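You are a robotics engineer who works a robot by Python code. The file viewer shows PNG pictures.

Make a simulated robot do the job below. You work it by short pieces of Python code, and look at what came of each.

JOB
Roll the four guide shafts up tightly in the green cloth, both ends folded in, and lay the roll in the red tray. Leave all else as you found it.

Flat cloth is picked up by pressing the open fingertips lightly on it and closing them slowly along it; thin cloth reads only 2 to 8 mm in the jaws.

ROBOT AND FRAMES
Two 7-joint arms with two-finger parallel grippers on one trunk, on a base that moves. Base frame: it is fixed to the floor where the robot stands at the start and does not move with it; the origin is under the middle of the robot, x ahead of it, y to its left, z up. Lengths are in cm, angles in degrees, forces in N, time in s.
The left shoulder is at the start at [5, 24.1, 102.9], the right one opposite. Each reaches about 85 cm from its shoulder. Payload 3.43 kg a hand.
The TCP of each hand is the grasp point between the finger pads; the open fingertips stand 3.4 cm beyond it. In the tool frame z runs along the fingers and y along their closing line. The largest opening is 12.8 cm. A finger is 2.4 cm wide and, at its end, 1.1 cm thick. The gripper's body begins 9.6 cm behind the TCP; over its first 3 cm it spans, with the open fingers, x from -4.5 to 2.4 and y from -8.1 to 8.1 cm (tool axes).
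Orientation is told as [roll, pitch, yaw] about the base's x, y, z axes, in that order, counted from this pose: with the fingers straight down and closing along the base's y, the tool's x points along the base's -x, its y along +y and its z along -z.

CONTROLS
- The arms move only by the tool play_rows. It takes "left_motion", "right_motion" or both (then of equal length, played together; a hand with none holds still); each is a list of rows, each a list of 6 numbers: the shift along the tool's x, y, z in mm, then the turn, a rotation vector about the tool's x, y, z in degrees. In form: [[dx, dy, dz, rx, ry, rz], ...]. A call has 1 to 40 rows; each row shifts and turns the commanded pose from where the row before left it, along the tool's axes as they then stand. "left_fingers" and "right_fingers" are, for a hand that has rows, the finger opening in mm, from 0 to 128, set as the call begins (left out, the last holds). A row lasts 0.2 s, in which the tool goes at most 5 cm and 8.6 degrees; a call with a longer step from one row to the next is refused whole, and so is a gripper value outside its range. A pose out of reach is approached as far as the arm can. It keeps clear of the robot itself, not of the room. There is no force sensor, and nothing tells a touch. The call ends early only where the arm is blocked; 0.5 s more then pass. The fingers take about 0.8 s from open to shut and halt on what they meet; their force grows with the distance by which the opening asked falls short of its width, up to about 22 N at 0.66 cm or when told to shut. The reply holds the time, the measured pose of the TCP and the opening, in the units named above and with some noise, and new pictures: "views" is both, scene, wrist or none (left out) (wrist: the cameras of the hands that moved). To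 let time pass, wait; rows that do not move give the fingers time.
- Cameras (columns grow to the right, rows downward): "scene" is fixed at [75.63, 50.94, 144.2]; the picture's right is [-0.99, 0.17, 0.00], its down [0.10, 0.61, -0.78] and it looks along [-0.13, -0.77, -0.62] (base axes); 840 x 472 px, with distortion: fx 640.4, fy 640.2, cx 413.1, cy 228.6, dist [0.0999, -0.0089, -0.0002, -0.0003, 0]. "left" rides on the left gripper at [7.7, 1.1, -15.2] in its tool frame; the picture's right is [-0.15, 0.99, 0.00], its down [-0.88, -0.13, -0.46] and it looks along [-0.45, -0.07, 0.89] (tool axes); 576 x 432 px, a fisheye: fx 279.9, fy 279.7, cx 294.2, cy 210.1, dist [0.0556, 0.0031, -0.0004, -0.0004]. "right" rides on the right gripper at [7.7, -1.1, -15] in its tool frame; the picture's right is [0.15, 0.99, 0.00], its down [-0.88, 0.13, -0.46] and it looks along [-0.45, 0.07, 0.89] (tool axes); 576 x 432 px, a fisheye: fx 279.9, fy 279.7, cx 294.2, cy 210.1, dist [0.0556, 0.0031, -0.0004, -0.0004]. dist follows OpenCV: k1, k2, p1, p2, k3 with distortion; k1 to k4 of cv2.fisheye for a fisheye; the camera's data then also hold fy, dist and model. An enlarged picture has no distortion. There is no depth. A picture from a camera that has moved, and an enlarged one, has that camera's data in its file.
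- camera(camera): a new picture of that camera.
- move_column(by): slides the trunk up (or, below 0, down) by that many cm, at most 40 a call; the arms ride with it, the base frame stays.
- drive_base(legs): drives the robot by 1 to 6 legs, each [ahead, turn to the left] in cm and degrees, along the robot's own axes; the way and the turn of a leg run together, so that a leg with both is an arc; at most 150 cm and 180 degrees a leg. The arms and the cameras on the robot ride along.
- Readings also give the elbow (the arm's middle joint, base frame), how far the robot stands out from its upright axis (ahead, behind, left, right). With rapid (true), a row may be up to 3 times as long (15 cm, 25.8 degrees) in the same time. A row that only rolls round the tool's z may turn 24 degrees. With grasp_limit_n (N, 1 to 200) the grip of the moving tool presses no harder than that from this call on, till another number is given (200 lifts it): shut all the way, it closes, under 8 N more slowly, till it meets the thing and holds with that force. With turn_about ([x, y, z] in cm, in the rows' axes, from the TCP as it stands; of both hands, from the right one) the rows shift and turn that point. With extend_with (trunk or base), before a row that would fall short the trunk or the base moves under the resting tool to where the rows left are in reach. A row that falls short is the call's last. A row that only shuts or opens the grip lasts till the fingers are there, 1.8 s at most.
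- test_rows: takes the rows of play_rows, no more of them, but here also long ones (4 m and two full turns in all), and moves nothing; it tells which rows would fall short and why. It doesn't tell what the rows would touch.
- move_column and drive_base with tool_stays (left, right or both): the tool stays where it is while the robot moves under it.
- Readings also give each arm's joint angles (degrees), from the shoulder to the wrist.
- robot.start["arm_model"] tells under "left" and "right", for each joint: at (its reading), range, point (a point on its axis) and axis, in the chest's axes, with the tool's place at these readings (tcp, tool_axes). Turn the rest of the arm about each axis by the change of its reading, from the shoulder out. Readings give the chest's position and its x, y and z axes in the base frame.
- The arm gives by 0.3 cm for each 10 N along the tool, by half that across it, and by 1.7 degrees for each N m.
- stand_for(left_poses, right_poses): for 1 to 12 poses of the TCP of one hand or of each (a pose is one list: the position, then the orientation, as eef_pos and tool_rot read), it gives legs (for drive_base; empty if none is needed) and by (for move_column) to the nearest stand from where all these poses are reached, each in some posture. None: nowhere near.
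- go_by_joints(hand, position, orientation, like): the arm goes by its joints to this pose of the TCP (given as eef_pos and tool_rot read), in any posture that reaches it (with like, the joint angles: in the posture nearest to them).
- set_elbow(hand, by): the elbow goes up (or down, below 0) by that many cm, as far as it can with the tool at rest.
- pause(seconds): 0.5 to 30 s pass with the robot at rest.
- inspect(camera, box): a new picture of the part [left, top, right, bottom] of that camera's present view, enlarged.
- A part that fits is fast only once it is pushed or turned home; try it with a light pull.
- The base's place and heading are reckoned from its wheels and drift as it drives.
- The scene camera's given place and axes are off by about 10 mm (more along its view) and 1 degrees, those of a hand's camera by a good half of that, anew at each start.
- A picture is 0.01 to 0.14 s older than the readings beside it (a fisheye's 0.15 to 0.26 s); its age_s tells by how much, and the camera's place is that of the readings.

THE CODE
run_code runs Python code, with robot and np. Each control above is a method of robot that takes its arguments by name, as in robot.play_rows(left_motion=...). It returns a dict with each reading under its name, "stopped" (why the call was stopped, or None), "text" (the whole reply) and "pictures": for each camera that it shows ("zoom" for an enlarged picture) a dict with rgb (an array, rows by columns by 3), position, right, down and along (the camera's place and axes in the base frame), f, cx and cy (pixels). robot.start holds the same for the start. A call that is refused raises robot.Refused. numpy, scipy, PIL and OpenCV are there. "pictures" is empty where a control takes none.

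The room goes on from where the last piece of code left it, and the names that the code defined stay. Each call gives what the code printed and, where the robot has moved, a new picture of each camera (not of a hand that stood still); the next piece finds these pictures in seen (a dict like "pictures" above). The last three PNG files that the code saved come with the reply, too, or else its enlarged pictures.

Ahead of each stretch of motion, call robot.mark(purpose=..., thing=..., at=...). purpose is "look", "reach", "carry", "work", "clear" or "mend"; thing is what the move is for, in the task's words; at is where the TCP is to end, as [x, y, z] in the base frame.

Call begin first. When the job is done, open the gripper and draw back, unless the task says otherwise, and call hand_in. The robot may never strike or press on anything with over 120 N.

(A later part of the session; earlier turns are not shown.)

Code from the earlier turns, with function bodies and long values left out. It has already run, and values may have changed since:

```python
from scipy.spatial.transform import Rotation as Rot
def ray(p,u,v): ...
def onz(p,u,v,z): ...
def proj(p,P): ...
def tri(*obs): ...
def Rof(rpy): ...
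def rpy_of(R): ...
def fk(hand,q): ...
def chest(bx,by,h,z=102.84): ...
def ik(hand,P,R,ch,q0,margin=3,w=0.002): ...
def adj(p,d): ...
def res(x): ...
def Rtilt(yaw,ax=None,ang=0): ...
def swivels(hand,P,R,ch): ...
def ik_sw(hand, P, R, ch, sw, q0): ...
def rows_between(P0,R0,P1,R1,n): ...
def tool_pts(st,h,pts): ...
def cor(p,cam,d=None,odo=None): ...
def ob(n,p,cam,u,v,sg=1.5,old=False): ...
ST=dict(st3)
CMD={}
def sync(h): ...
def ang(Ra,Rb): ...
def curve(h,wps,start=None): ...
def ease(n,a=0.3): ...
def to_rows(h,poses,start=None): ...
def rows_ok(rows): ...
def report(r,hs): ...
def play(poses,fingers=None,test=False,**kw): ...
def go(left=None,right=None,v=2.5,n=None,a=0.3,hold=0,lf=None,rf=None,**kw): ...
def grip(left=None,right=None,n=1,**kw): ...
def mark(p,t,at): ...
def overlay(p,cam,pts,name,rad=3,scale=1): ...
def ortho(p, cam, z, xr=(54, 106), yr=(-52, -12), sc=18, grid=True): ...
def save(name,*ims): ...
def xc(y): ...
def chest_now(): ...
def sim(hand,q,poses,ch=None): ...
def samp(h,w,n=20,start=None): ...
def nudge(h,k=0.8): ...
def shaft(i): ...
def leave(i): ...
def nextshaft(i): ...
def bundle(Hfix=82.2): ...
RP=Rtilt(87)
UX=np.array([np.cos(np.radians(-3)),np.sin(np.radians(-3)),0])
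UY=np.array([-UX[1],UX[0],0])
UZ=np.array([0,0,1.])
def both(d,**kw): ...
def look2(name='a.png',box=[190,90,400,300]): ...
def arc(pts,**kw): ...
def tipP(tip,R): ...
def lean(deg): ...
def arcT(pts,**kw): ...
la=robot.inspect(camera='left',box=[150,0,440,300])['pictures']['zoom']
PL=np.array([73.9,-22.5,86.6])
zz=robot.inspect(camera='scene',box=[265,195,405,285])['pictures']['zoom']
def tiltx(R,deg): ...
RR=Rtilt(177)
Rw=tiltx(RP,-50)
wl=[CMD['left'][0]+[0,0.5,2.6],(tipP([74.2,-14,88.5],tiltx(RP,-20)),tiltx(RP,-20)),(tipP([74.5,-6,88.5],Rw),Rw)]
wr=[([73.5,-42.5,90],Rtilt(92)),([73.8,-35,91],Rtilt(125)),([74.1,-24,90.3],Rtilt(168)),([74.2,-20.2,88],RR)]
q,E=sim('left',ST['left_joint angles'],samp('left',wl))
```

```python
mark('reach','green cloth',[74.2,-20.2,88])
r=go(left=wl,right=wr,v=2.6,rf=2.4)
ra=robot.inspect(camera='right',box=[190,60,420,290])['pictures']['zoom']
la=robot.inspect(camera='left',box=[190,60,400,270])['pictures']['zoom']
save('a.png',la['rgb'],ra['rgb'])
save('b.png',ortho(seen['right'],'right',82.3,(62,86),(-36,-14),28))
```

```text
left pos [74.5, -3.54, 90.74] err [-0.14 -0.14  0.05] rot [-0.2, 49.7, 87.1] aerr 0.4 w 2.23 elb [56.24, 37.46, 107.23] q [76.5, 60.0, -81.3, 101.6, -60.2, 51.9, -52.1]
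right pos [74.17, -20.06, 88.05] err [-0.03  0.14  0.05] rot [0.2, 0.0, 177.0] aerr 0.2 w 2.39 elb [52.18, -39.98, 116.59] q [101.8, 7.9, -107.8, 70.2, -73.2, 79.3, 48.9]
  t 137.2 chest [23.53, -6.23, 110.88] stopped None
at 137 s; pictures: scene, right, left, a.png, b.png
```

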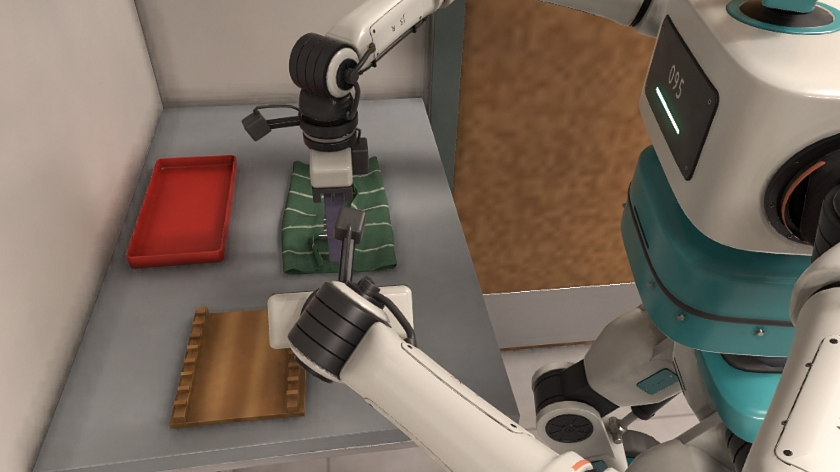

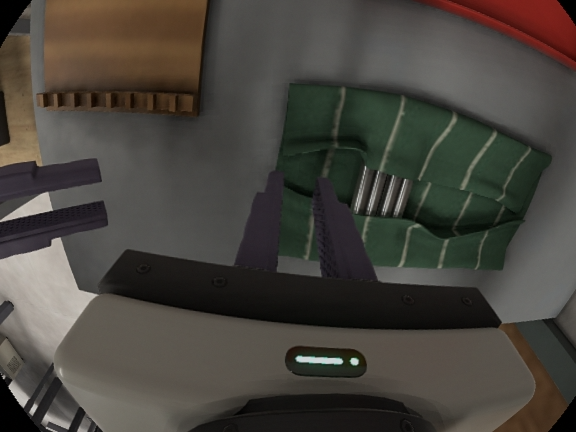

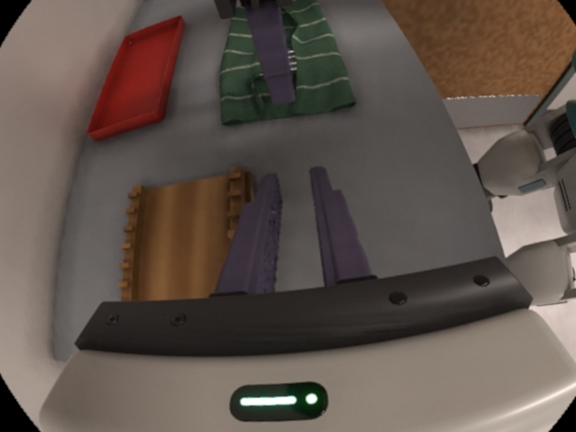

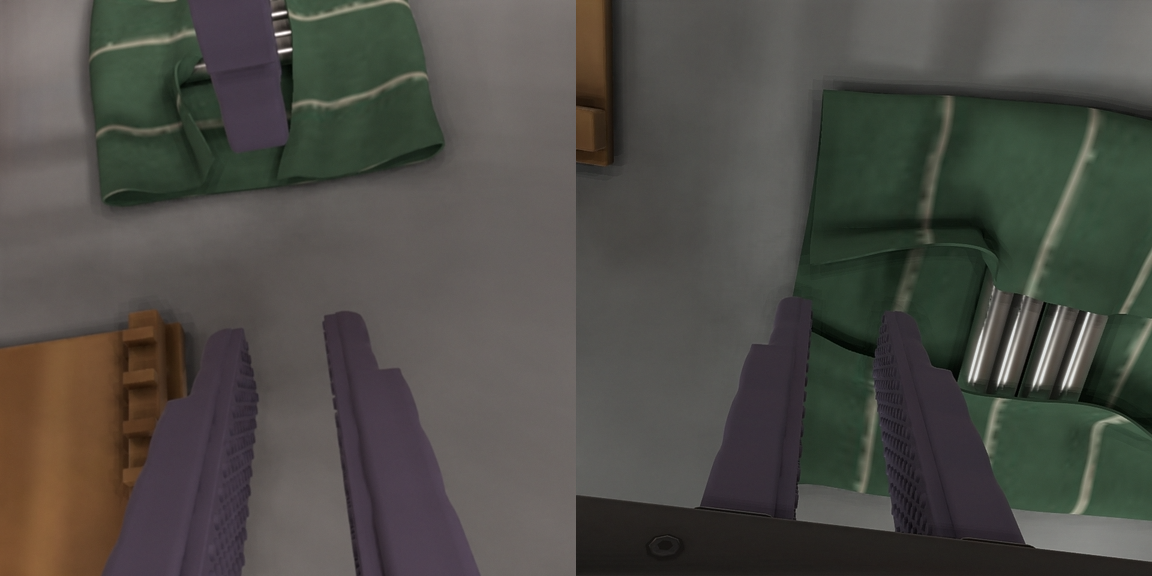

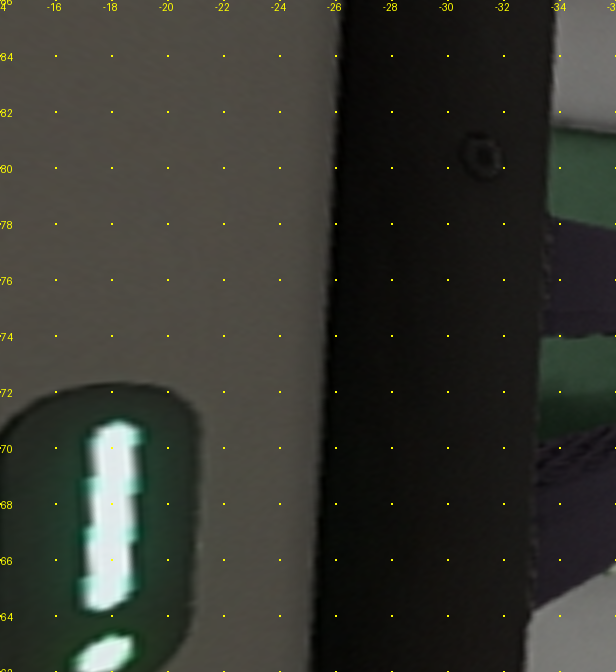

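```python
save('b.png',ortho(seen['right'],'right',82.2,(62,86),(-48,-14),28))
```

```text
at 137 s; pictures: b.png
```

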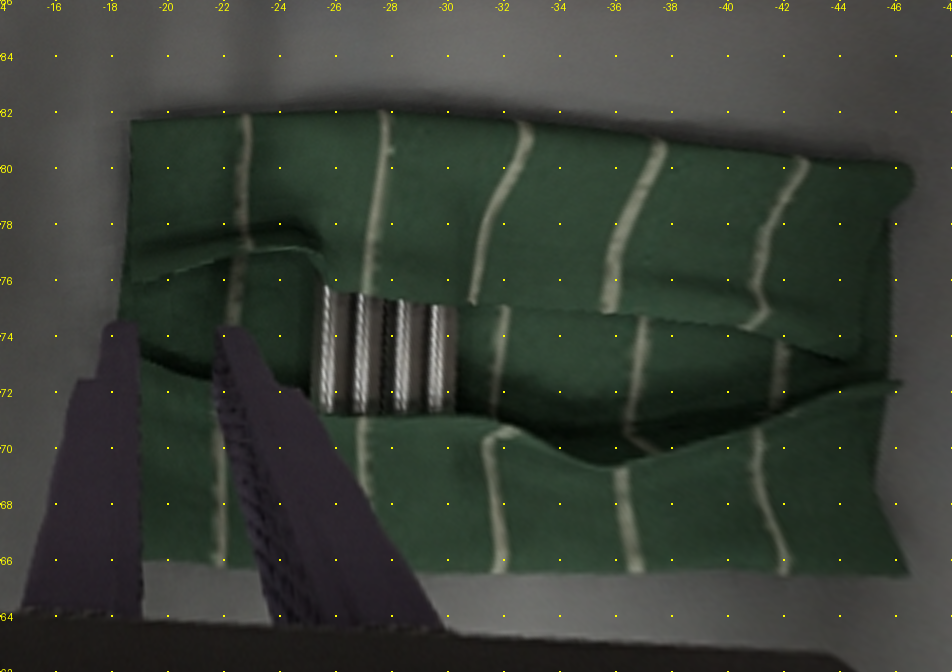

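```python
mark('reach','green cloth',[74.55,-20.15,85.4])
r=go(right=[[74.55,-20.2,86.4],[74.55,-20.2,85.35]],n=5,hold=1)
mark('work','green cloth',[74.5,-21,85.4])
r=go(right=[CMD['right'][0]-0.25*UY],n=2,rf=1.7)
r=go(right=[CMD['right'][0]-0.35*UY],n=2,rf=1.0)
ra=robot.inspect(camera='right',box=[220,80,390,250])['pictures']['zoom']
la=robot.inspect(camera='left',box=[200,0,380,180])['pictures']['zoom']
save('a.png',la['rgb'],ra['rgb'])
```

```text
right pos [74.57, -20.14, 85.69] err [0.02 0.06 0.34] rot [-0.1, 0.0, 176.9] aerr 0.1 w 2.39 elb [52.53, -39.62, 115.87] q [100.2, 7.1, -110.1, 69.0, -73.2, 76.4, 48.2]
  t 138.7 chest [23.5, -6.22, 110.89] stopped None
right pos [74.6, -20.21, 85.62] err [0.06 0.24 0.27] rot [-0.4, -0.1, 177.1] aerr 0.4 w 1.7 elb [52.71, -40.0, 115.53] q [100.2, 7.4, -110.1, 69.0, -73.2, 76.3, 47.8]
  t 139.6 chest [23.49, -6.22, 110.89] stopped None
right pos [74.5, -20.61, 85.58] err [-0.02  0.19  0.23] rot [0.0, -0.1, 177.1] aerr 0.1 w 1.0 elb [52.39, -39.63, 115.78] q [100.3, 7.7, -110.2, 69.3, -73.3, 76.4, 47.8]
  t 140.4 chest [23.5, -6.21, 110.89] stopped None
at 140 s; pictures: scene, right, a.png
```

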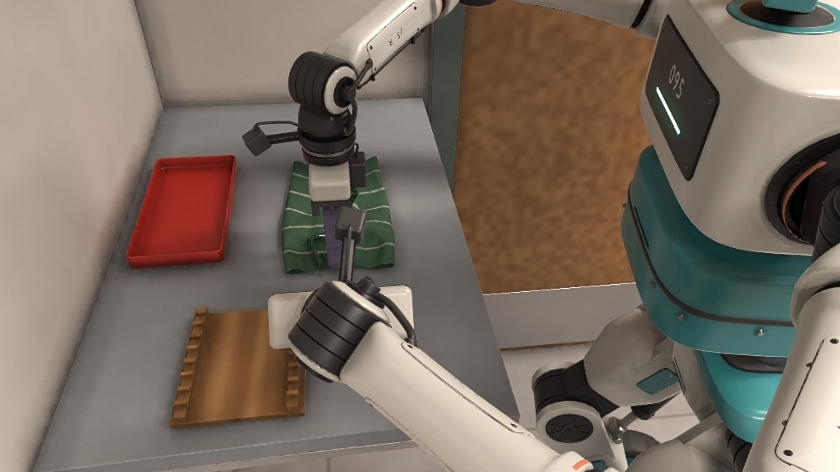

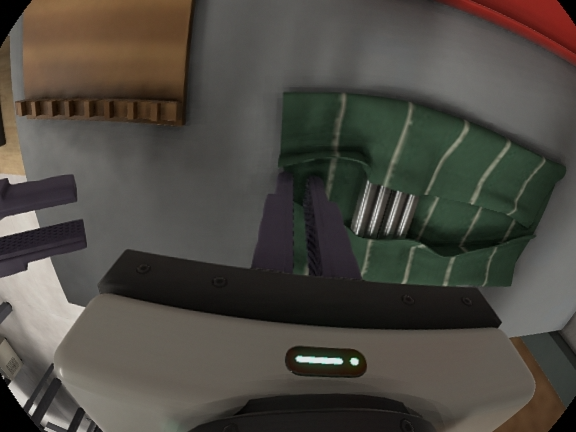

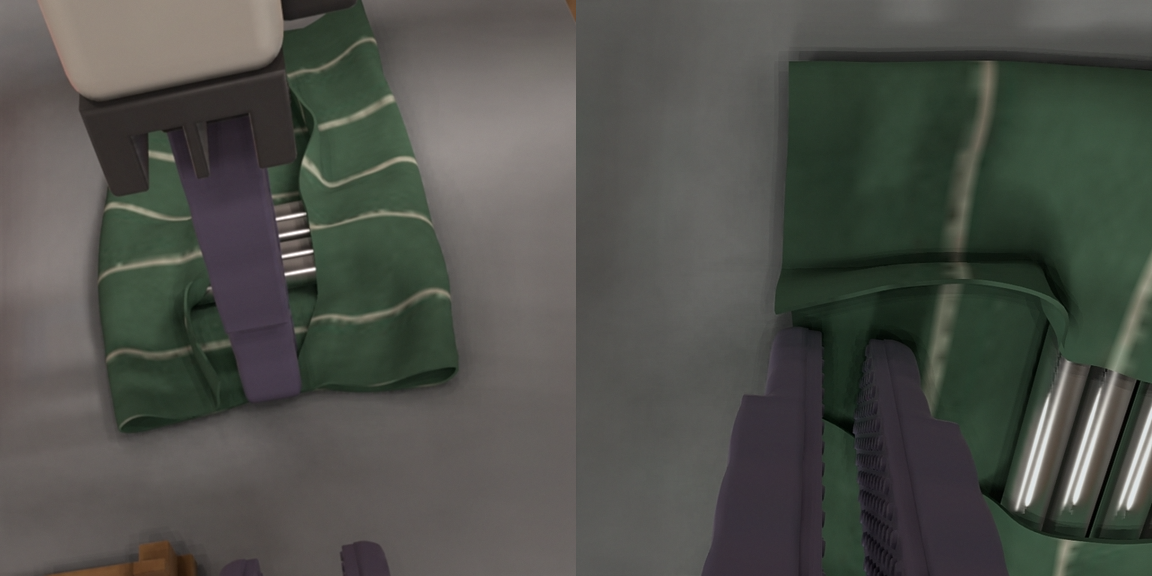

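```python
r=go(right=[CMD['right'][0]-0.2*UY],n=3,rf=0)
E0=CMD['right'][0].copy(); E0[2]=85.6
def rpath(pts,**kw): # (advance toward -y, tip height, tilt)
    return go(right=[(tipP(E0-a*UY+(b-3.4)*UZ,tiltx(RR,t)),tiltx(RR,t)) for a,b,t in pts],**kw)
def lookR(name='a.png',rb=[190,50,450,290],lb=[190,0,390,180]):
    ra=robot.inspect(camera='right',box=rb)['pictures']['zoom']; la=robot.inspect(camera='left',box=lb)['pictures']['zoom']
    save(name,la['rgb'],ra['rgb']); return la,ra
if r['right_width']>0.12:
    mark('work','green cloth',E0-11*UY+1.5*UZ)
    r=rpath([(0.3,1.0,0),(1.5,2.8,0),(3.3,3.9,3)],n=7)
_=lookR()
```

```text
right pos [74.43, -20.9, 85.6] err [-0.08  0.1   0.25] rot [0.0, -0.1, 177.1] aerr 0.1 w 0.19 elb [52.1, -40.08, 115.86] q [100.3, 8.1, -110.2, 69.5, -73.3, 76.5, 47.6]
  t 146.2 chest [23.5, -6.21, 110.88] stopped None
right pos [74.44, -24.39, 89.49] err [ 0.11  0.08 -0.01] rot [-2.8, -0.2, 177.0] aerr 0.3 w 0.18 elb [50.79, -43.51, 117.23] q [103.5, 15.2, -107.7, 72.6, -71.0, 79.0, 43.6]
  t 147.8 chest [23.52, -6.23, 110.89] stopped None
at 148 s; pictures: scene, right, a.png
```

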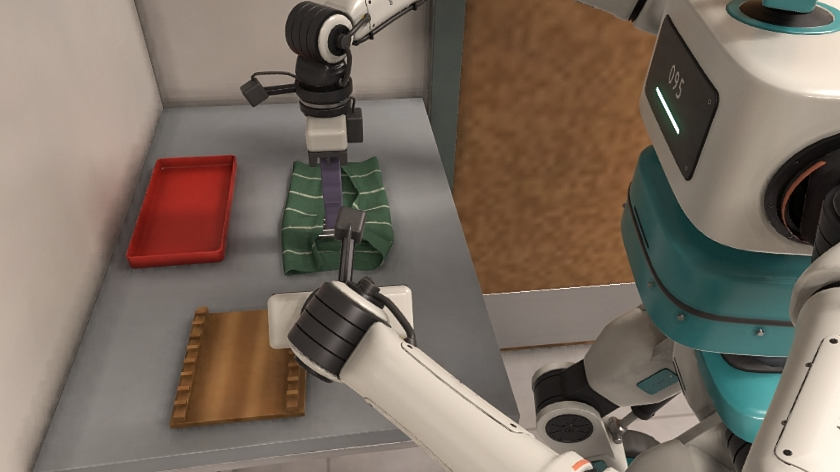

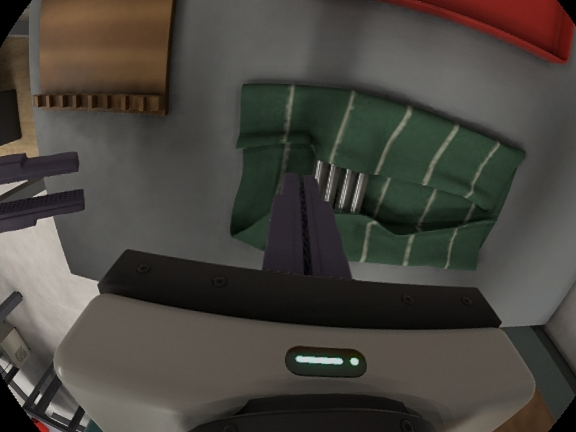

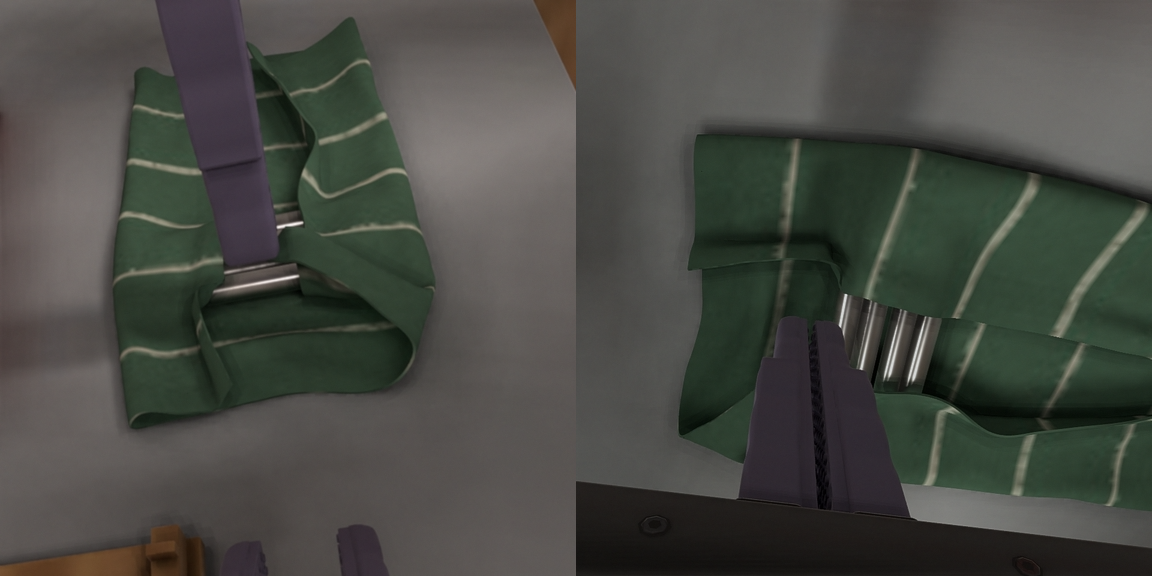

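```python
mark('mend','green cloth',[73.2,-20.2,86.3])
r=go(right=[([74.1,-22,88.3],RR),[73.3,-20.3,86.9],[73.0,-20.1,86.3]],n=7)
r=go(right=[[73.3,-20.1,86.9],[74.4,-20.1,87.4]],n=4,rf=3.0,hold=1)
la,ra=lookR(rb=[210,70,410,290])
save('b.png',ortho(ra,'right',82.2,(64,84),(-30,-14),34))
```

```text
right pos [72.89, -20.06, 86.16] err [-0.11  0.04 -0.14] rot [0.1, 0.0, 177.1] aerr 0.1 w 0.18 elb [51.84, -40.35, 116.26] q [101.6, 9.2, -109.6, 74.3, -73.9, 76.5, 51.2]
  t 149.6 chest [23.53, -6.23, 110.89] stopped None
right pos [74.45, -20.02, 87.43] err [0.05 0.08 0.03] rot [0.0, 0.0, 177.1] aerr 0.1 w 2.98 elb [52.28, -39.73, 116.24] q [101.6, 7.3, -108.7, 69.2, -72.8, 78.5, 48.2]
  t 150.6 chest [23.53, -6.23, 110.88] stopped None
at 151 s; pictures: scene, right, a.png, b.png
```

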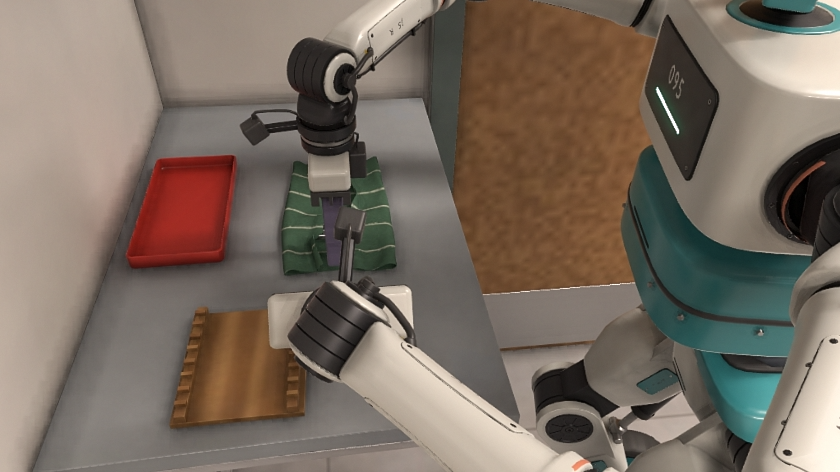

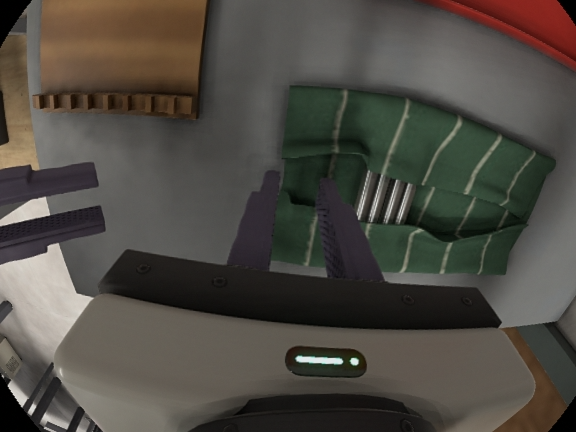

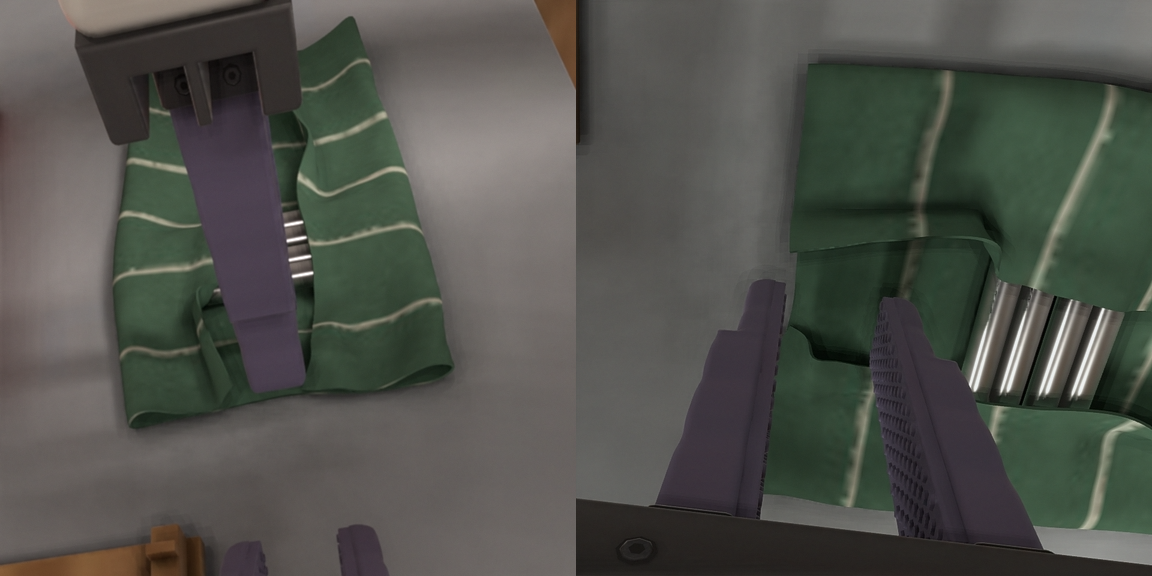

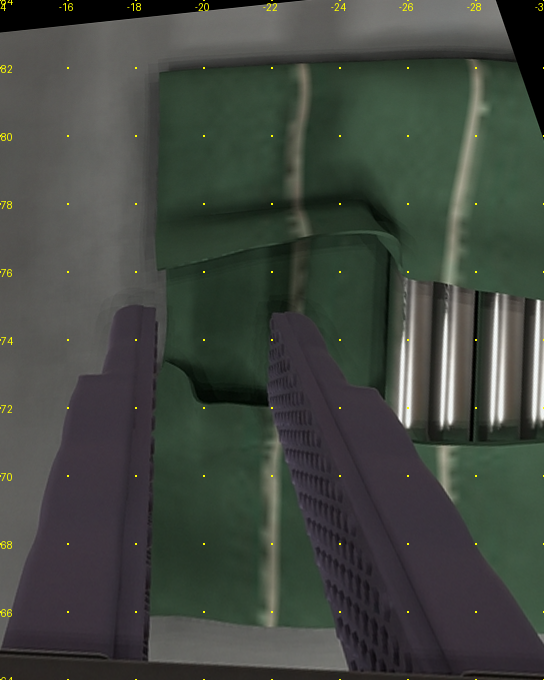

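```python
r=go(right=[[74.95,-21.2,86.6],[74.95,-21.3,85.3]],n=5,hold=1,rf=2.6)
r=go(right=[CMD['right'][0]-0.2*UY],n=2,rf=1.9)
r=go(right=[CMD['right'][0]-0.3*UY],n=2,rf=1.1)
la,ra=lookR(rb=[240,120,360,240],lb=[230,50,350,170])
```

```text
right pos [74.93, -21.26, 85.62] err [-0.02  0.04  0.32] rot [-0.1, 0.1, 177.2] aerr 0.2 w 2.56 elb [52.62, -40.03, 115.19] q [99.6, 8.1, -109.6, 68.2, -74.0, 76.9, 46.5]
  t 152.0 chest [23.5, -6.22, 110.89] stopped None
right pos [74.92, -21.45, 85.54] err [-0.02  0.05  0.24] rot [0.0, 0.2, 177.1] aerr 0.2 w 1.92 elb [52.32, -40.4, 115.51] q [99.7, 8.5, -109.7, 68.6, -74.2, 76.8, 46.5]
  t 153.0 chest [23.49, -6.22, 110.89] stopped None
right pos [75.01, -21.74, 85.62] err [0.09 0.06 0.32] rot [0.1, 0.1, 177.1] aerr 0.2 w 1.13 elb [52.0, -40.52, 115.24] q [99.6, 8.6, -109.7, 68.3, -74.1, 77.1, 46.1]
  t 153.9 chest [23.49, -6.23, 110.89] stopped None
at 154 s; pictures: scene, right, a.png
```

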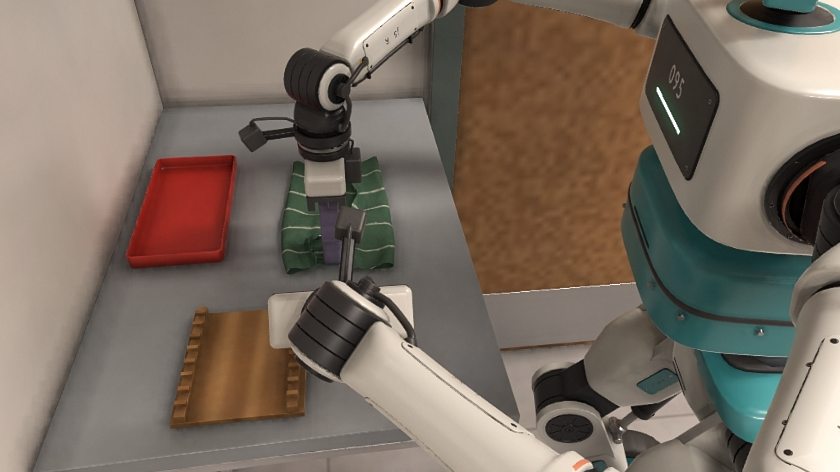

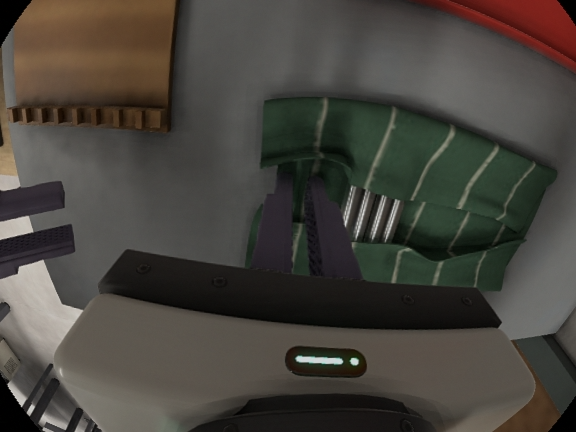

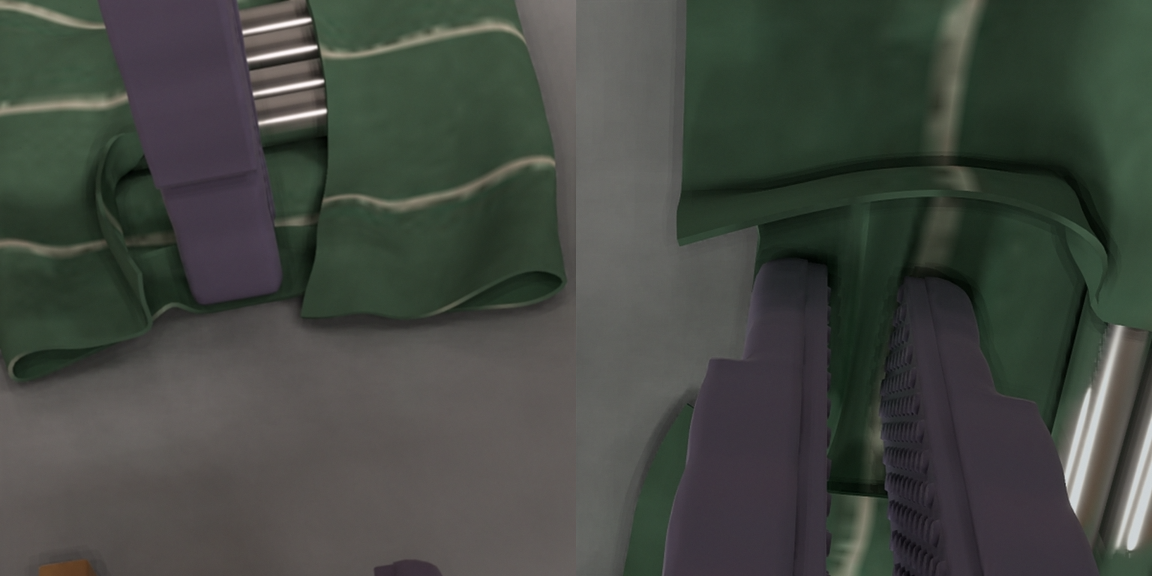

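```python
r=go(right=[CMD['right'][0]-0.2*UY],n=3,rf=0)
E0=CMD['right'][0].copy(); E0[2]=85.6; print(E0)
if r['right_width']>0.12:
    mark('work','green cloth',E0-11*UY+1.5*UZ)
    r=rpath([(0.3,1.0,0),(1.3,2.5,0),(3.0,3.6,3)],n=7)
_=lookR()
```

```text
right pos [74.97, -21.86, 85.55] err [0.06 0.14 0.25] rot [-0.1, 0.3, 177.2] aerr 0.4 w 0.26 elb [52.14, -40.8, 115.59] q [99.7, 9.2, -109.6, 69.1, -74.3, 76.6, 46.3]
  t 159.5 chest [23.51, -6.22, 110.89] stopped None
[ 74.91 -22.    85.6 ]
right pos [74.91, -25.26, 89.21] err [ 0.16 -0.09  0.01] rot [-3.0, -0.2, 177.1] aerr 0.2 w 0.26 elb [50.87, -43.83, 117.13] q [102.4, 15.5, -107.1, 71.1, -71.6, 79.4, 42.0]
  t 161.2 chest [23.53, -6.24, 110.88] stopped None
at 162 s; pictures: scene, right, a.png
```

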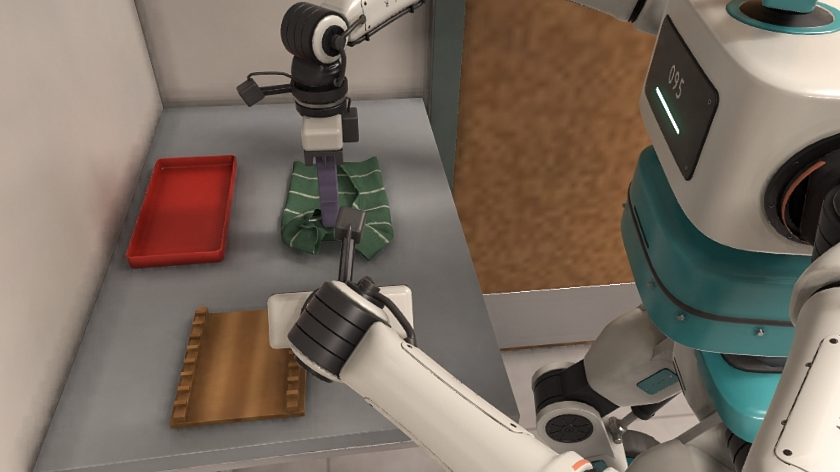

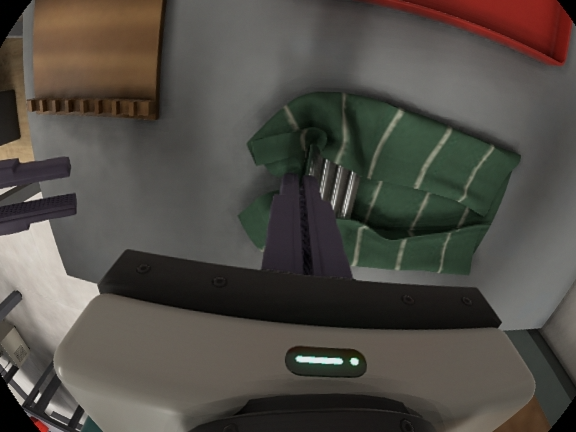

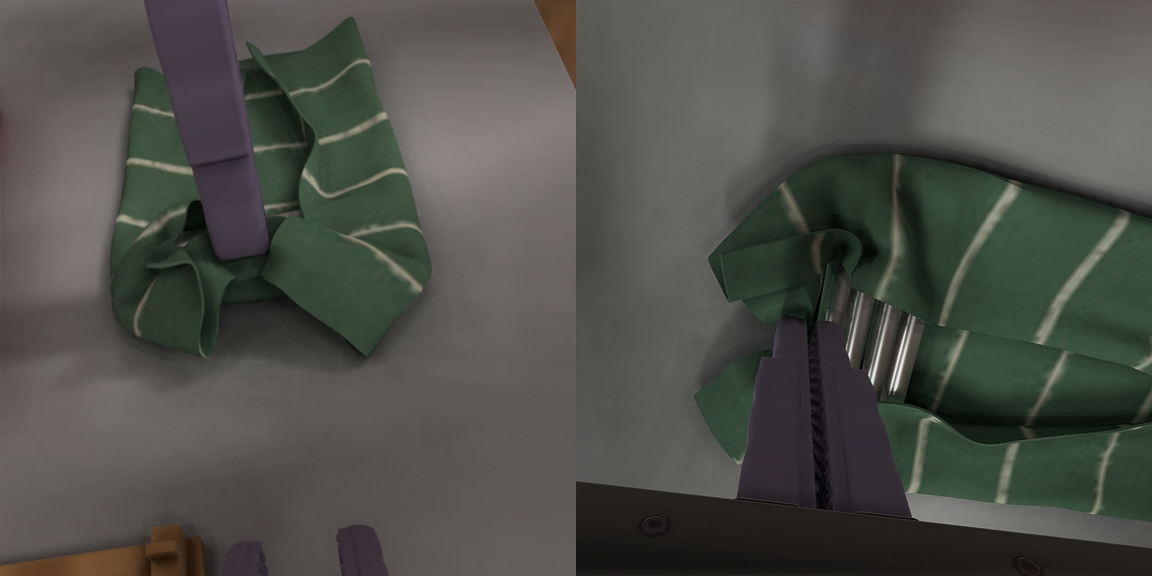

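```python
la=robot.inspect(camera='left',box=[215,35,345,135])['pictures']['zoom']
ra=robot.inspect(camera='right',box=[225,85,395,265])['pictures']['zoom']
zz=robot.inspect(camera='scene',box=[265,185,405,275])['pictures']['zoom']
save('a.png',la['rgb'],ra['rgb']); save('b.png',zz['rgb'])
```

```text
at 162 s; pictures: a.png, b.png
```

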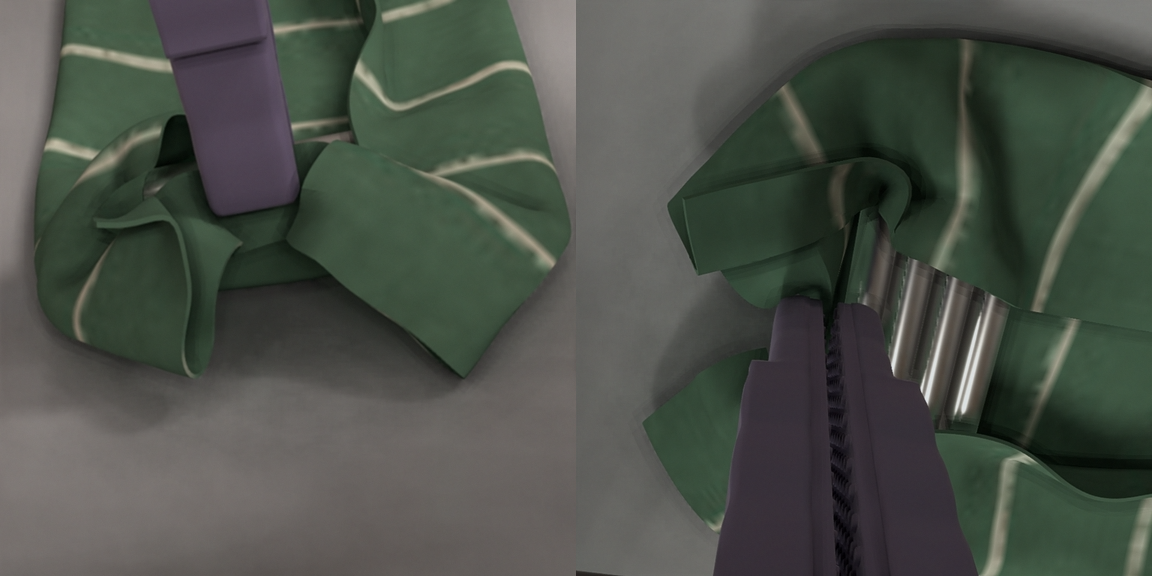

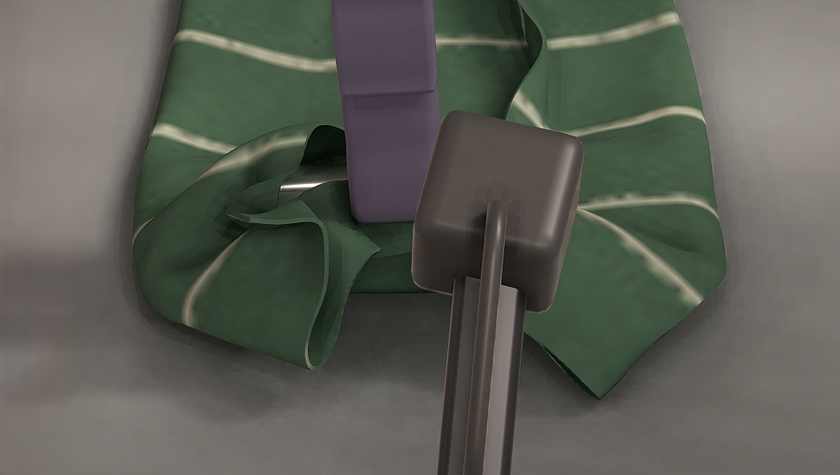

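```python
cl,cr,cs=cor(la,'left'),cor(ra,'right'),cor(zz,'scene')
print('far tip',tri((cl,194,376),(cr,92,206)),tri((cs,314,369),(cr,92,206)))
print('near tip',tri((cl,463,378),(cr,67,422)),tri((cs,600,399),(cr,67,422)))
print('far stripe5 at fold',tri((cl,80,340),(cr,206,86)))
print('near stripe5 at fold',tri((cl,555,265),(cr,141,531)))
print('far flap corner',tri((cl,95,222),(cr,109,198)),tri((cl,152,199),(cr,122,274)))
save('b.png',ortho(ra,'right',83.0,(64,84),(-34,-16),34))
```

```text
far tip (array([ 77.47, -20.57,  84.24]), [0.01, 0.01]) (array([ 77.36, -20.44,  83.6 ]), [0.06, 0.06])
near tip (array([ 70.22, -19.74,  82.96]), [0.03, 0.03]) (array([ 69.96, -19.62,  82.42]), [0.01, 0.01])
far stripe5 at fold (array([ 80.71, -23.25,  83.91]), [0.03, 0.03])
near stripe5 at fold (array([ 67.05, -22.37,  83.75]), [0.05, 0.05])
far flap corner (array([ 78.72, -21.73,  88.41]), [0.0, 0.0]) (array([ 77.19, -22.06,  88.45]), [0.07, 0.07])
at 162 s; pictures: b.png
```

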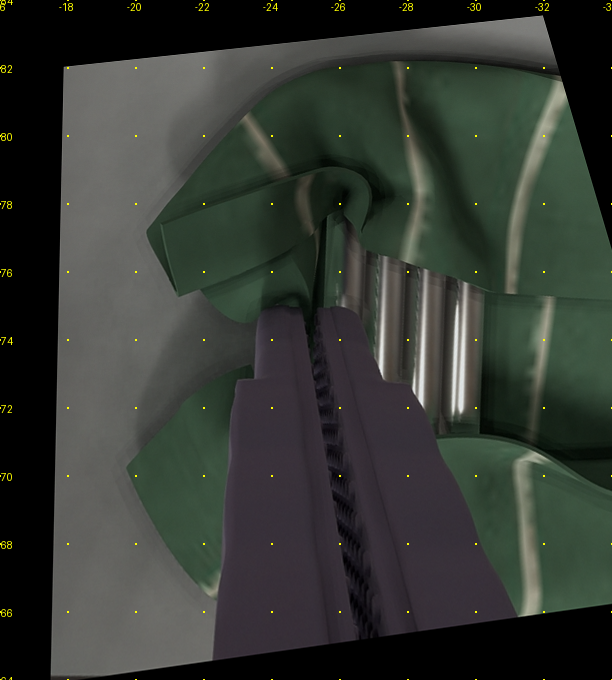

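```python
def railpose(x,y,zlow,al):
    # (x,y,zlow): lower corner of the left fingertips; al: slope of the fingers in degrees
    R=tiltx(RP,-(90-al)); tip=np.array([x,y,zlow])+1.2*R[:,0]
    return (tipP(tip,R),R)
def rpose(a,b,t): return (tipP(E0-a*UY+(b-3.4)*UZ,tiltx(RR,t)),tiltx(RR,t))
nudge('left',0.6)
wl=[railpose(74.4,-12,84.6,33),railpose(74.2,-17.5,82.8,28)]; wr=[rpose(5.0,3.8,8)]
mark('work','green cloth',wl[-1][0])
t=go(left=wl+[railpose(73.9,-23.3,82.7,28)],right=wr,test=True,v=2)
if 'every row' in t['text']:
    r=go(left=wl,right=wr,v=2,lf=0)
    _=lookR(rb=[170,60,420,290],lb=[170,40,400,230])
```

```text
every row is in reach
left pos [74.41, -15.02, 85.28] err [ 0.08  0.04 -0.18] rot [0.8, 62.2, 87.7] aerr 0.4 w 0.0 elb [59.58, 30.94, 101.0] q [64.6, 43.7, -80.6, 92.2, -56.3, 36.2, -62.0]
right pos [74.63, -27.33, 89.28] err [ 0.    0.13 -0.09] rot [-8.1, -0.2, 177.0] aerr 0.2 w 0.26 elb [49.09, -46.7, 116.2] q [101.3, 21.5, -105.4, 72.9, -70.1, 77.7, 38.0]
  t 164.8 chest [23.53, -6.23, 110.93] stopped None
at 165 s; pictures: scene, right, left, a.png
```

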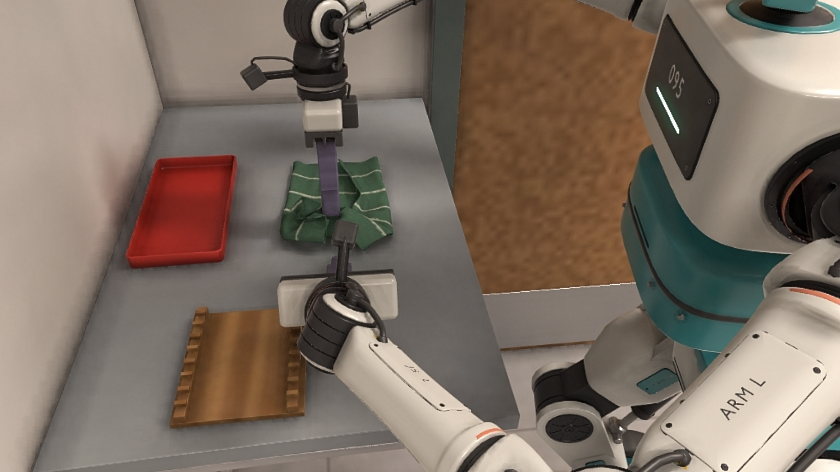

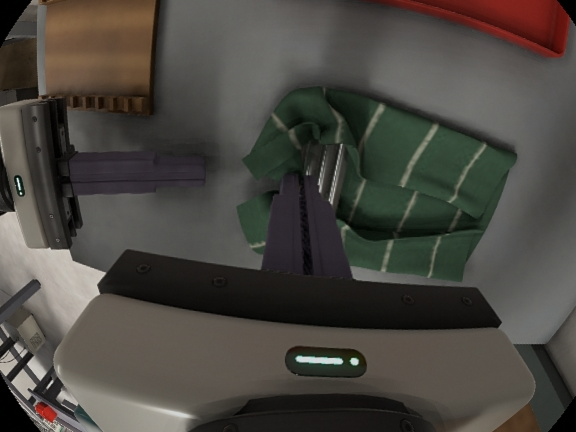

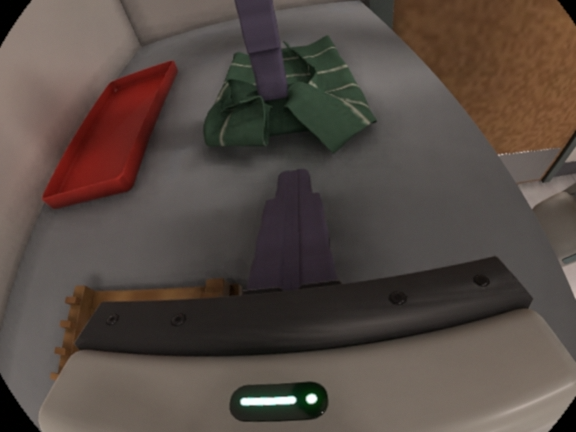

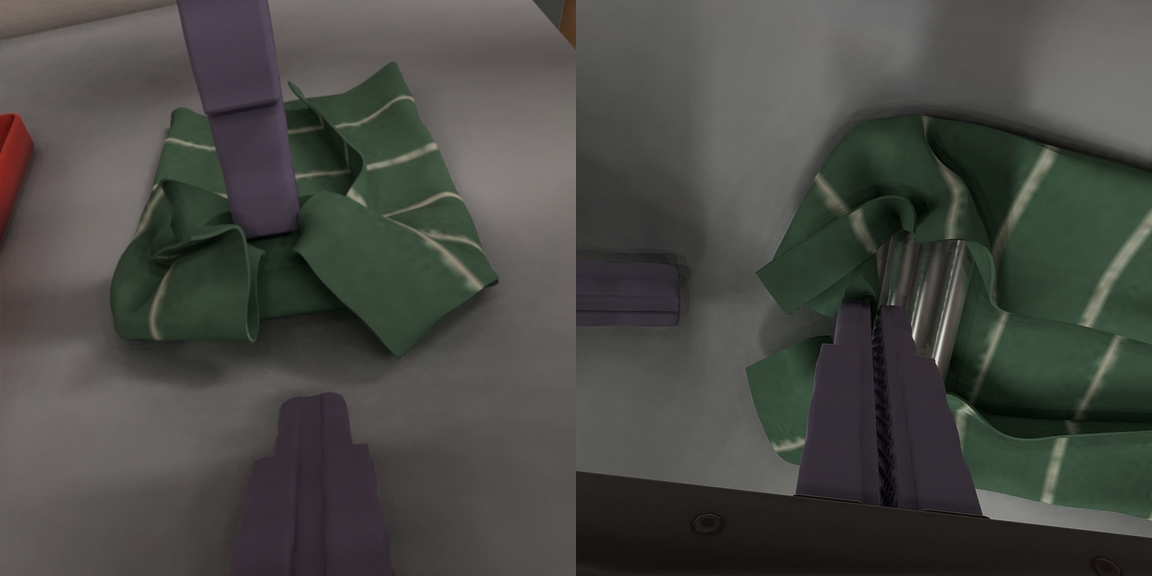

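```python
la,ra=_; cl,cr=cor(la,'left'),cor(ra,'right')
print('wall foot',onz(cl,265,317,82.6),onz(cl,340,308,82.6))
print('far tip',tri((cl,252,341),(cr,180,272)),'near tip',tri((cl,398,356),(cr,170,368)))
print('shaft front',onz(cr,385,262,82.8),onz(cr,365,360,82.8))
ra2=robot.inspect(camera='right',box=[280,110,380,230])['pictures']['zoom']
save('b.png',ortho(ra,'right',83.0,(64,84),(-38,-18),30),ra2['rgb'])
```

```text
wall foot [ 75.66 -26.06  82.6 ] [ 72.43 -25.71  82.6 ]
far tip (array([ 75.89, -22.08,  84.81]), [0.06, 0.06]) near tip (array([ 70.79, -21.3 ,  83.47]), [0.0, 0.0])
shaft front [ 76.86 -30.17  82.8 ] [ 72.36 -30.09  82.8 ]
at 165 s; pictures: b.png
```

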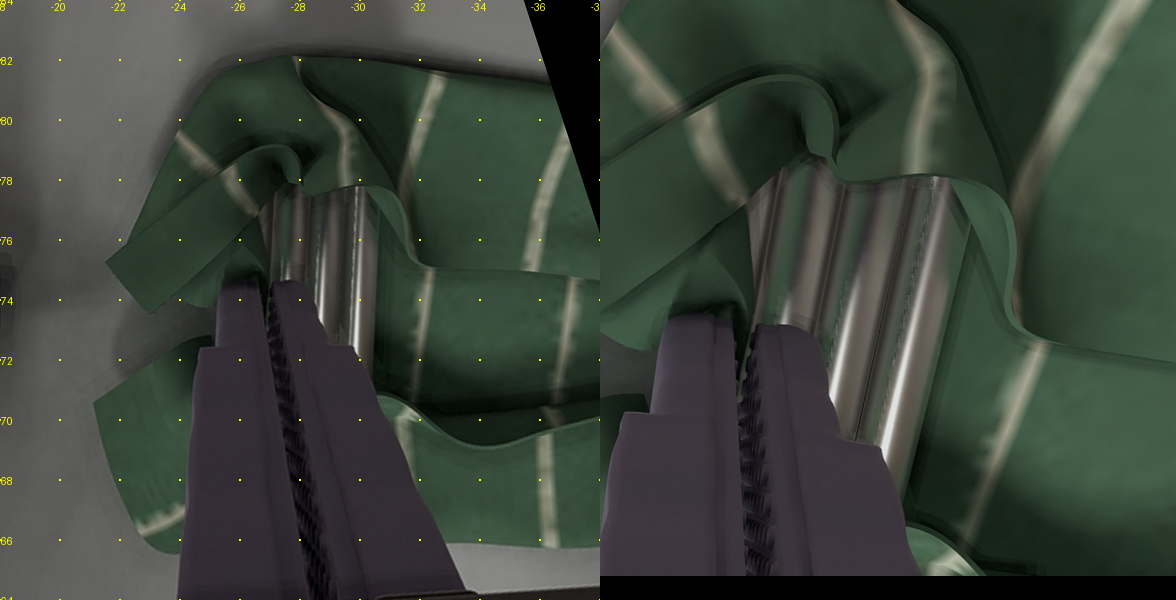

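```python
wl=[railpose(73.7,-21,82.75,28),railpose(73.7,-24.0,82.75,28)]
mark('work','green cloth',wl[-1][0])
r=go(left=wl,n=6)
r=grip(left=3.0)
_=lookR('b.png',rb=[170,60,420,290],lb=[170,60,420,250])
r=grip(left=6.0)
_=lookR(rb=[170,60,420,290],lb=[170,60,420,250])
```

```text
left pos [73.77, -21.55, 85.19] err [-0.06  0.01 -0.22] rot [0.6, 62.2, 87.6] aerr 0.4 w 0.0 elb [61.75, 26.08, 100.59] q [67.4, 34.1, -84.2, 88.1, -61.4, 31.8, -54.9]
  t 166.6 chest [23.53, -6.23, 110.93] stopped None
left pos [73.76, -21.56, 85.19] err [-0.07  0.   -0.22] rot [0.6, 62.2, 87.6] aerr 0.4 w 3.02 elb [61.75, 26.08, 100.59] q [67.5, 34.1, -84.2, 88.1, -61.4, 31.7, -54.8]
  t 167.4 chest [23.53, -6.23, 110.93] stopped None
left pos [73.75, -21.56, 85.19] err [-0.08  0.   -0.22] rot [0.6, 62.2, 87.6] aerr 0.4 w 5.99 elb [61.75, 26.08, 100.59] q [67.4, 34.1, -84.2, 88.1, -61.4, 31.7, -54.8]
  t 168.4 chest [23.53, -6.23, 110.93] stopped None
at 168 s; pictures: scene, left, b.png, a.png
```

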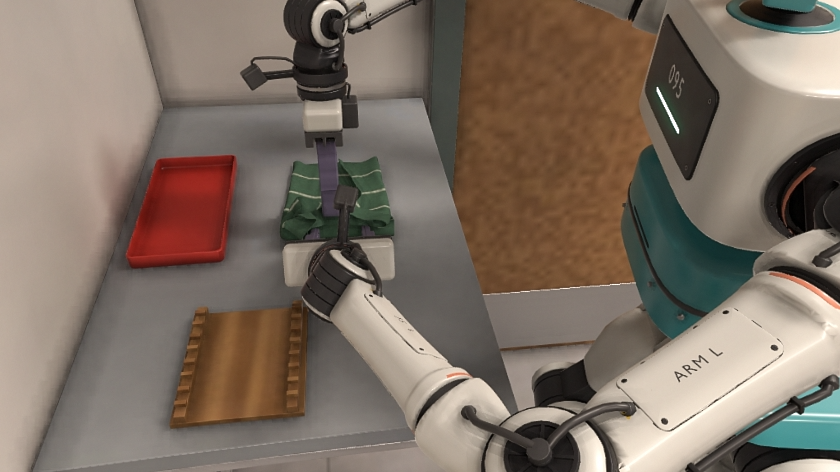

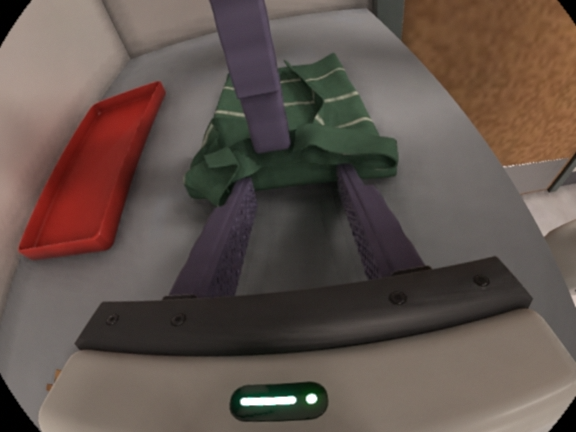

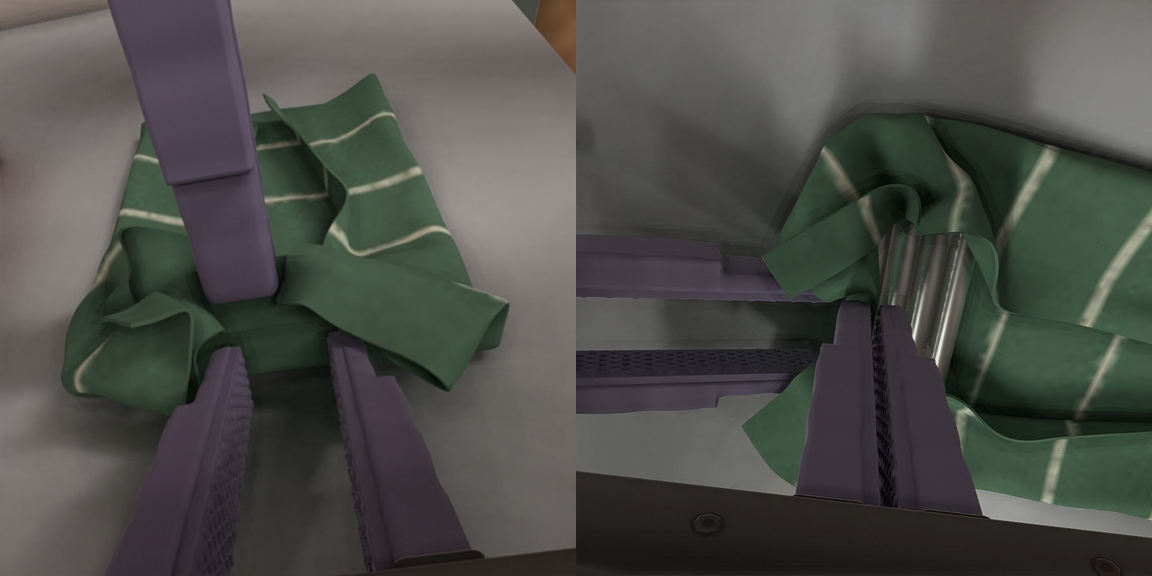

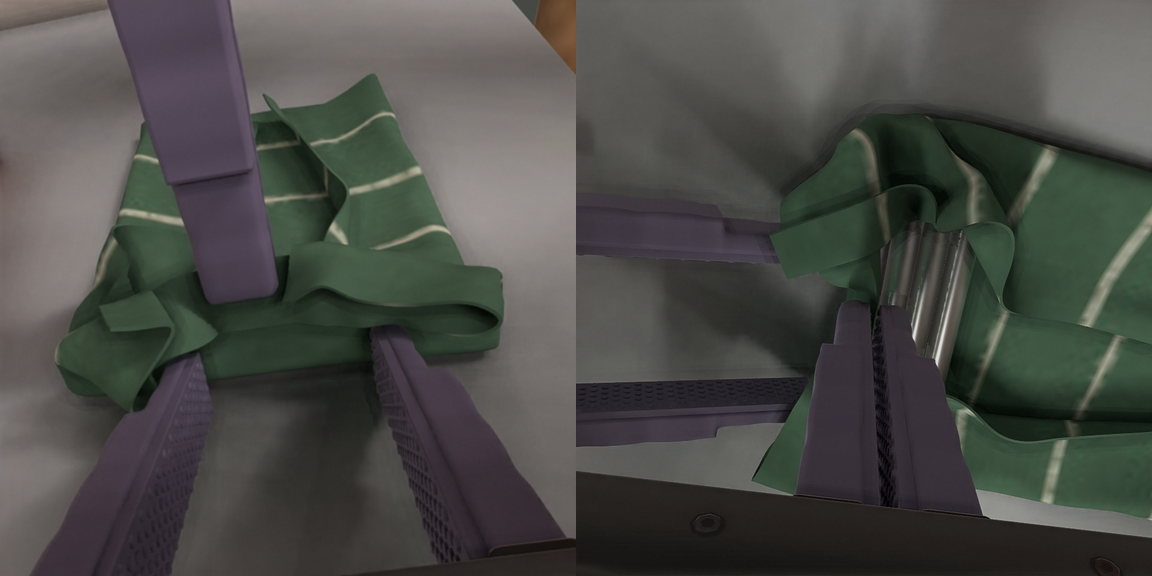

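```python
r=go(left=[CMD['left'][0]+0.5*UX],n=2,lf=8.0)
r=grip(left=9.8)
_=lookR(rb=[170,60,420,290],lb=[160,60,430,250])
```

```text
left pos [74.17, -21.49, 85.36] err [-0.16  0.1  -0.05] rot [0.6, 62.2, 87.6] aerr 0.4 w 8.01 elb [61.52, 25.81, 100.7] q [67.4, 33.6, -83.7, 87.0, -60.9, 32.5, -55.5]
  t 169.3 chest [23.53, -6.23, 110.93] stopped None
left pos [74.17, -21.48, 85.35] err [-0.16  0.11 -0.06] rot [0.6, 62.2, 87.6] aerr 0.4 w 9.78 elb [61.52, 25.81, 100.7] q [67.4, 33.6, -83.7, 87.0, -60.9, 32.5, -55.5]
  t 170.4 chest [23.53, -6.23, 110.93] stopped None
at 171 s; pictures: scene, left, a.png
```

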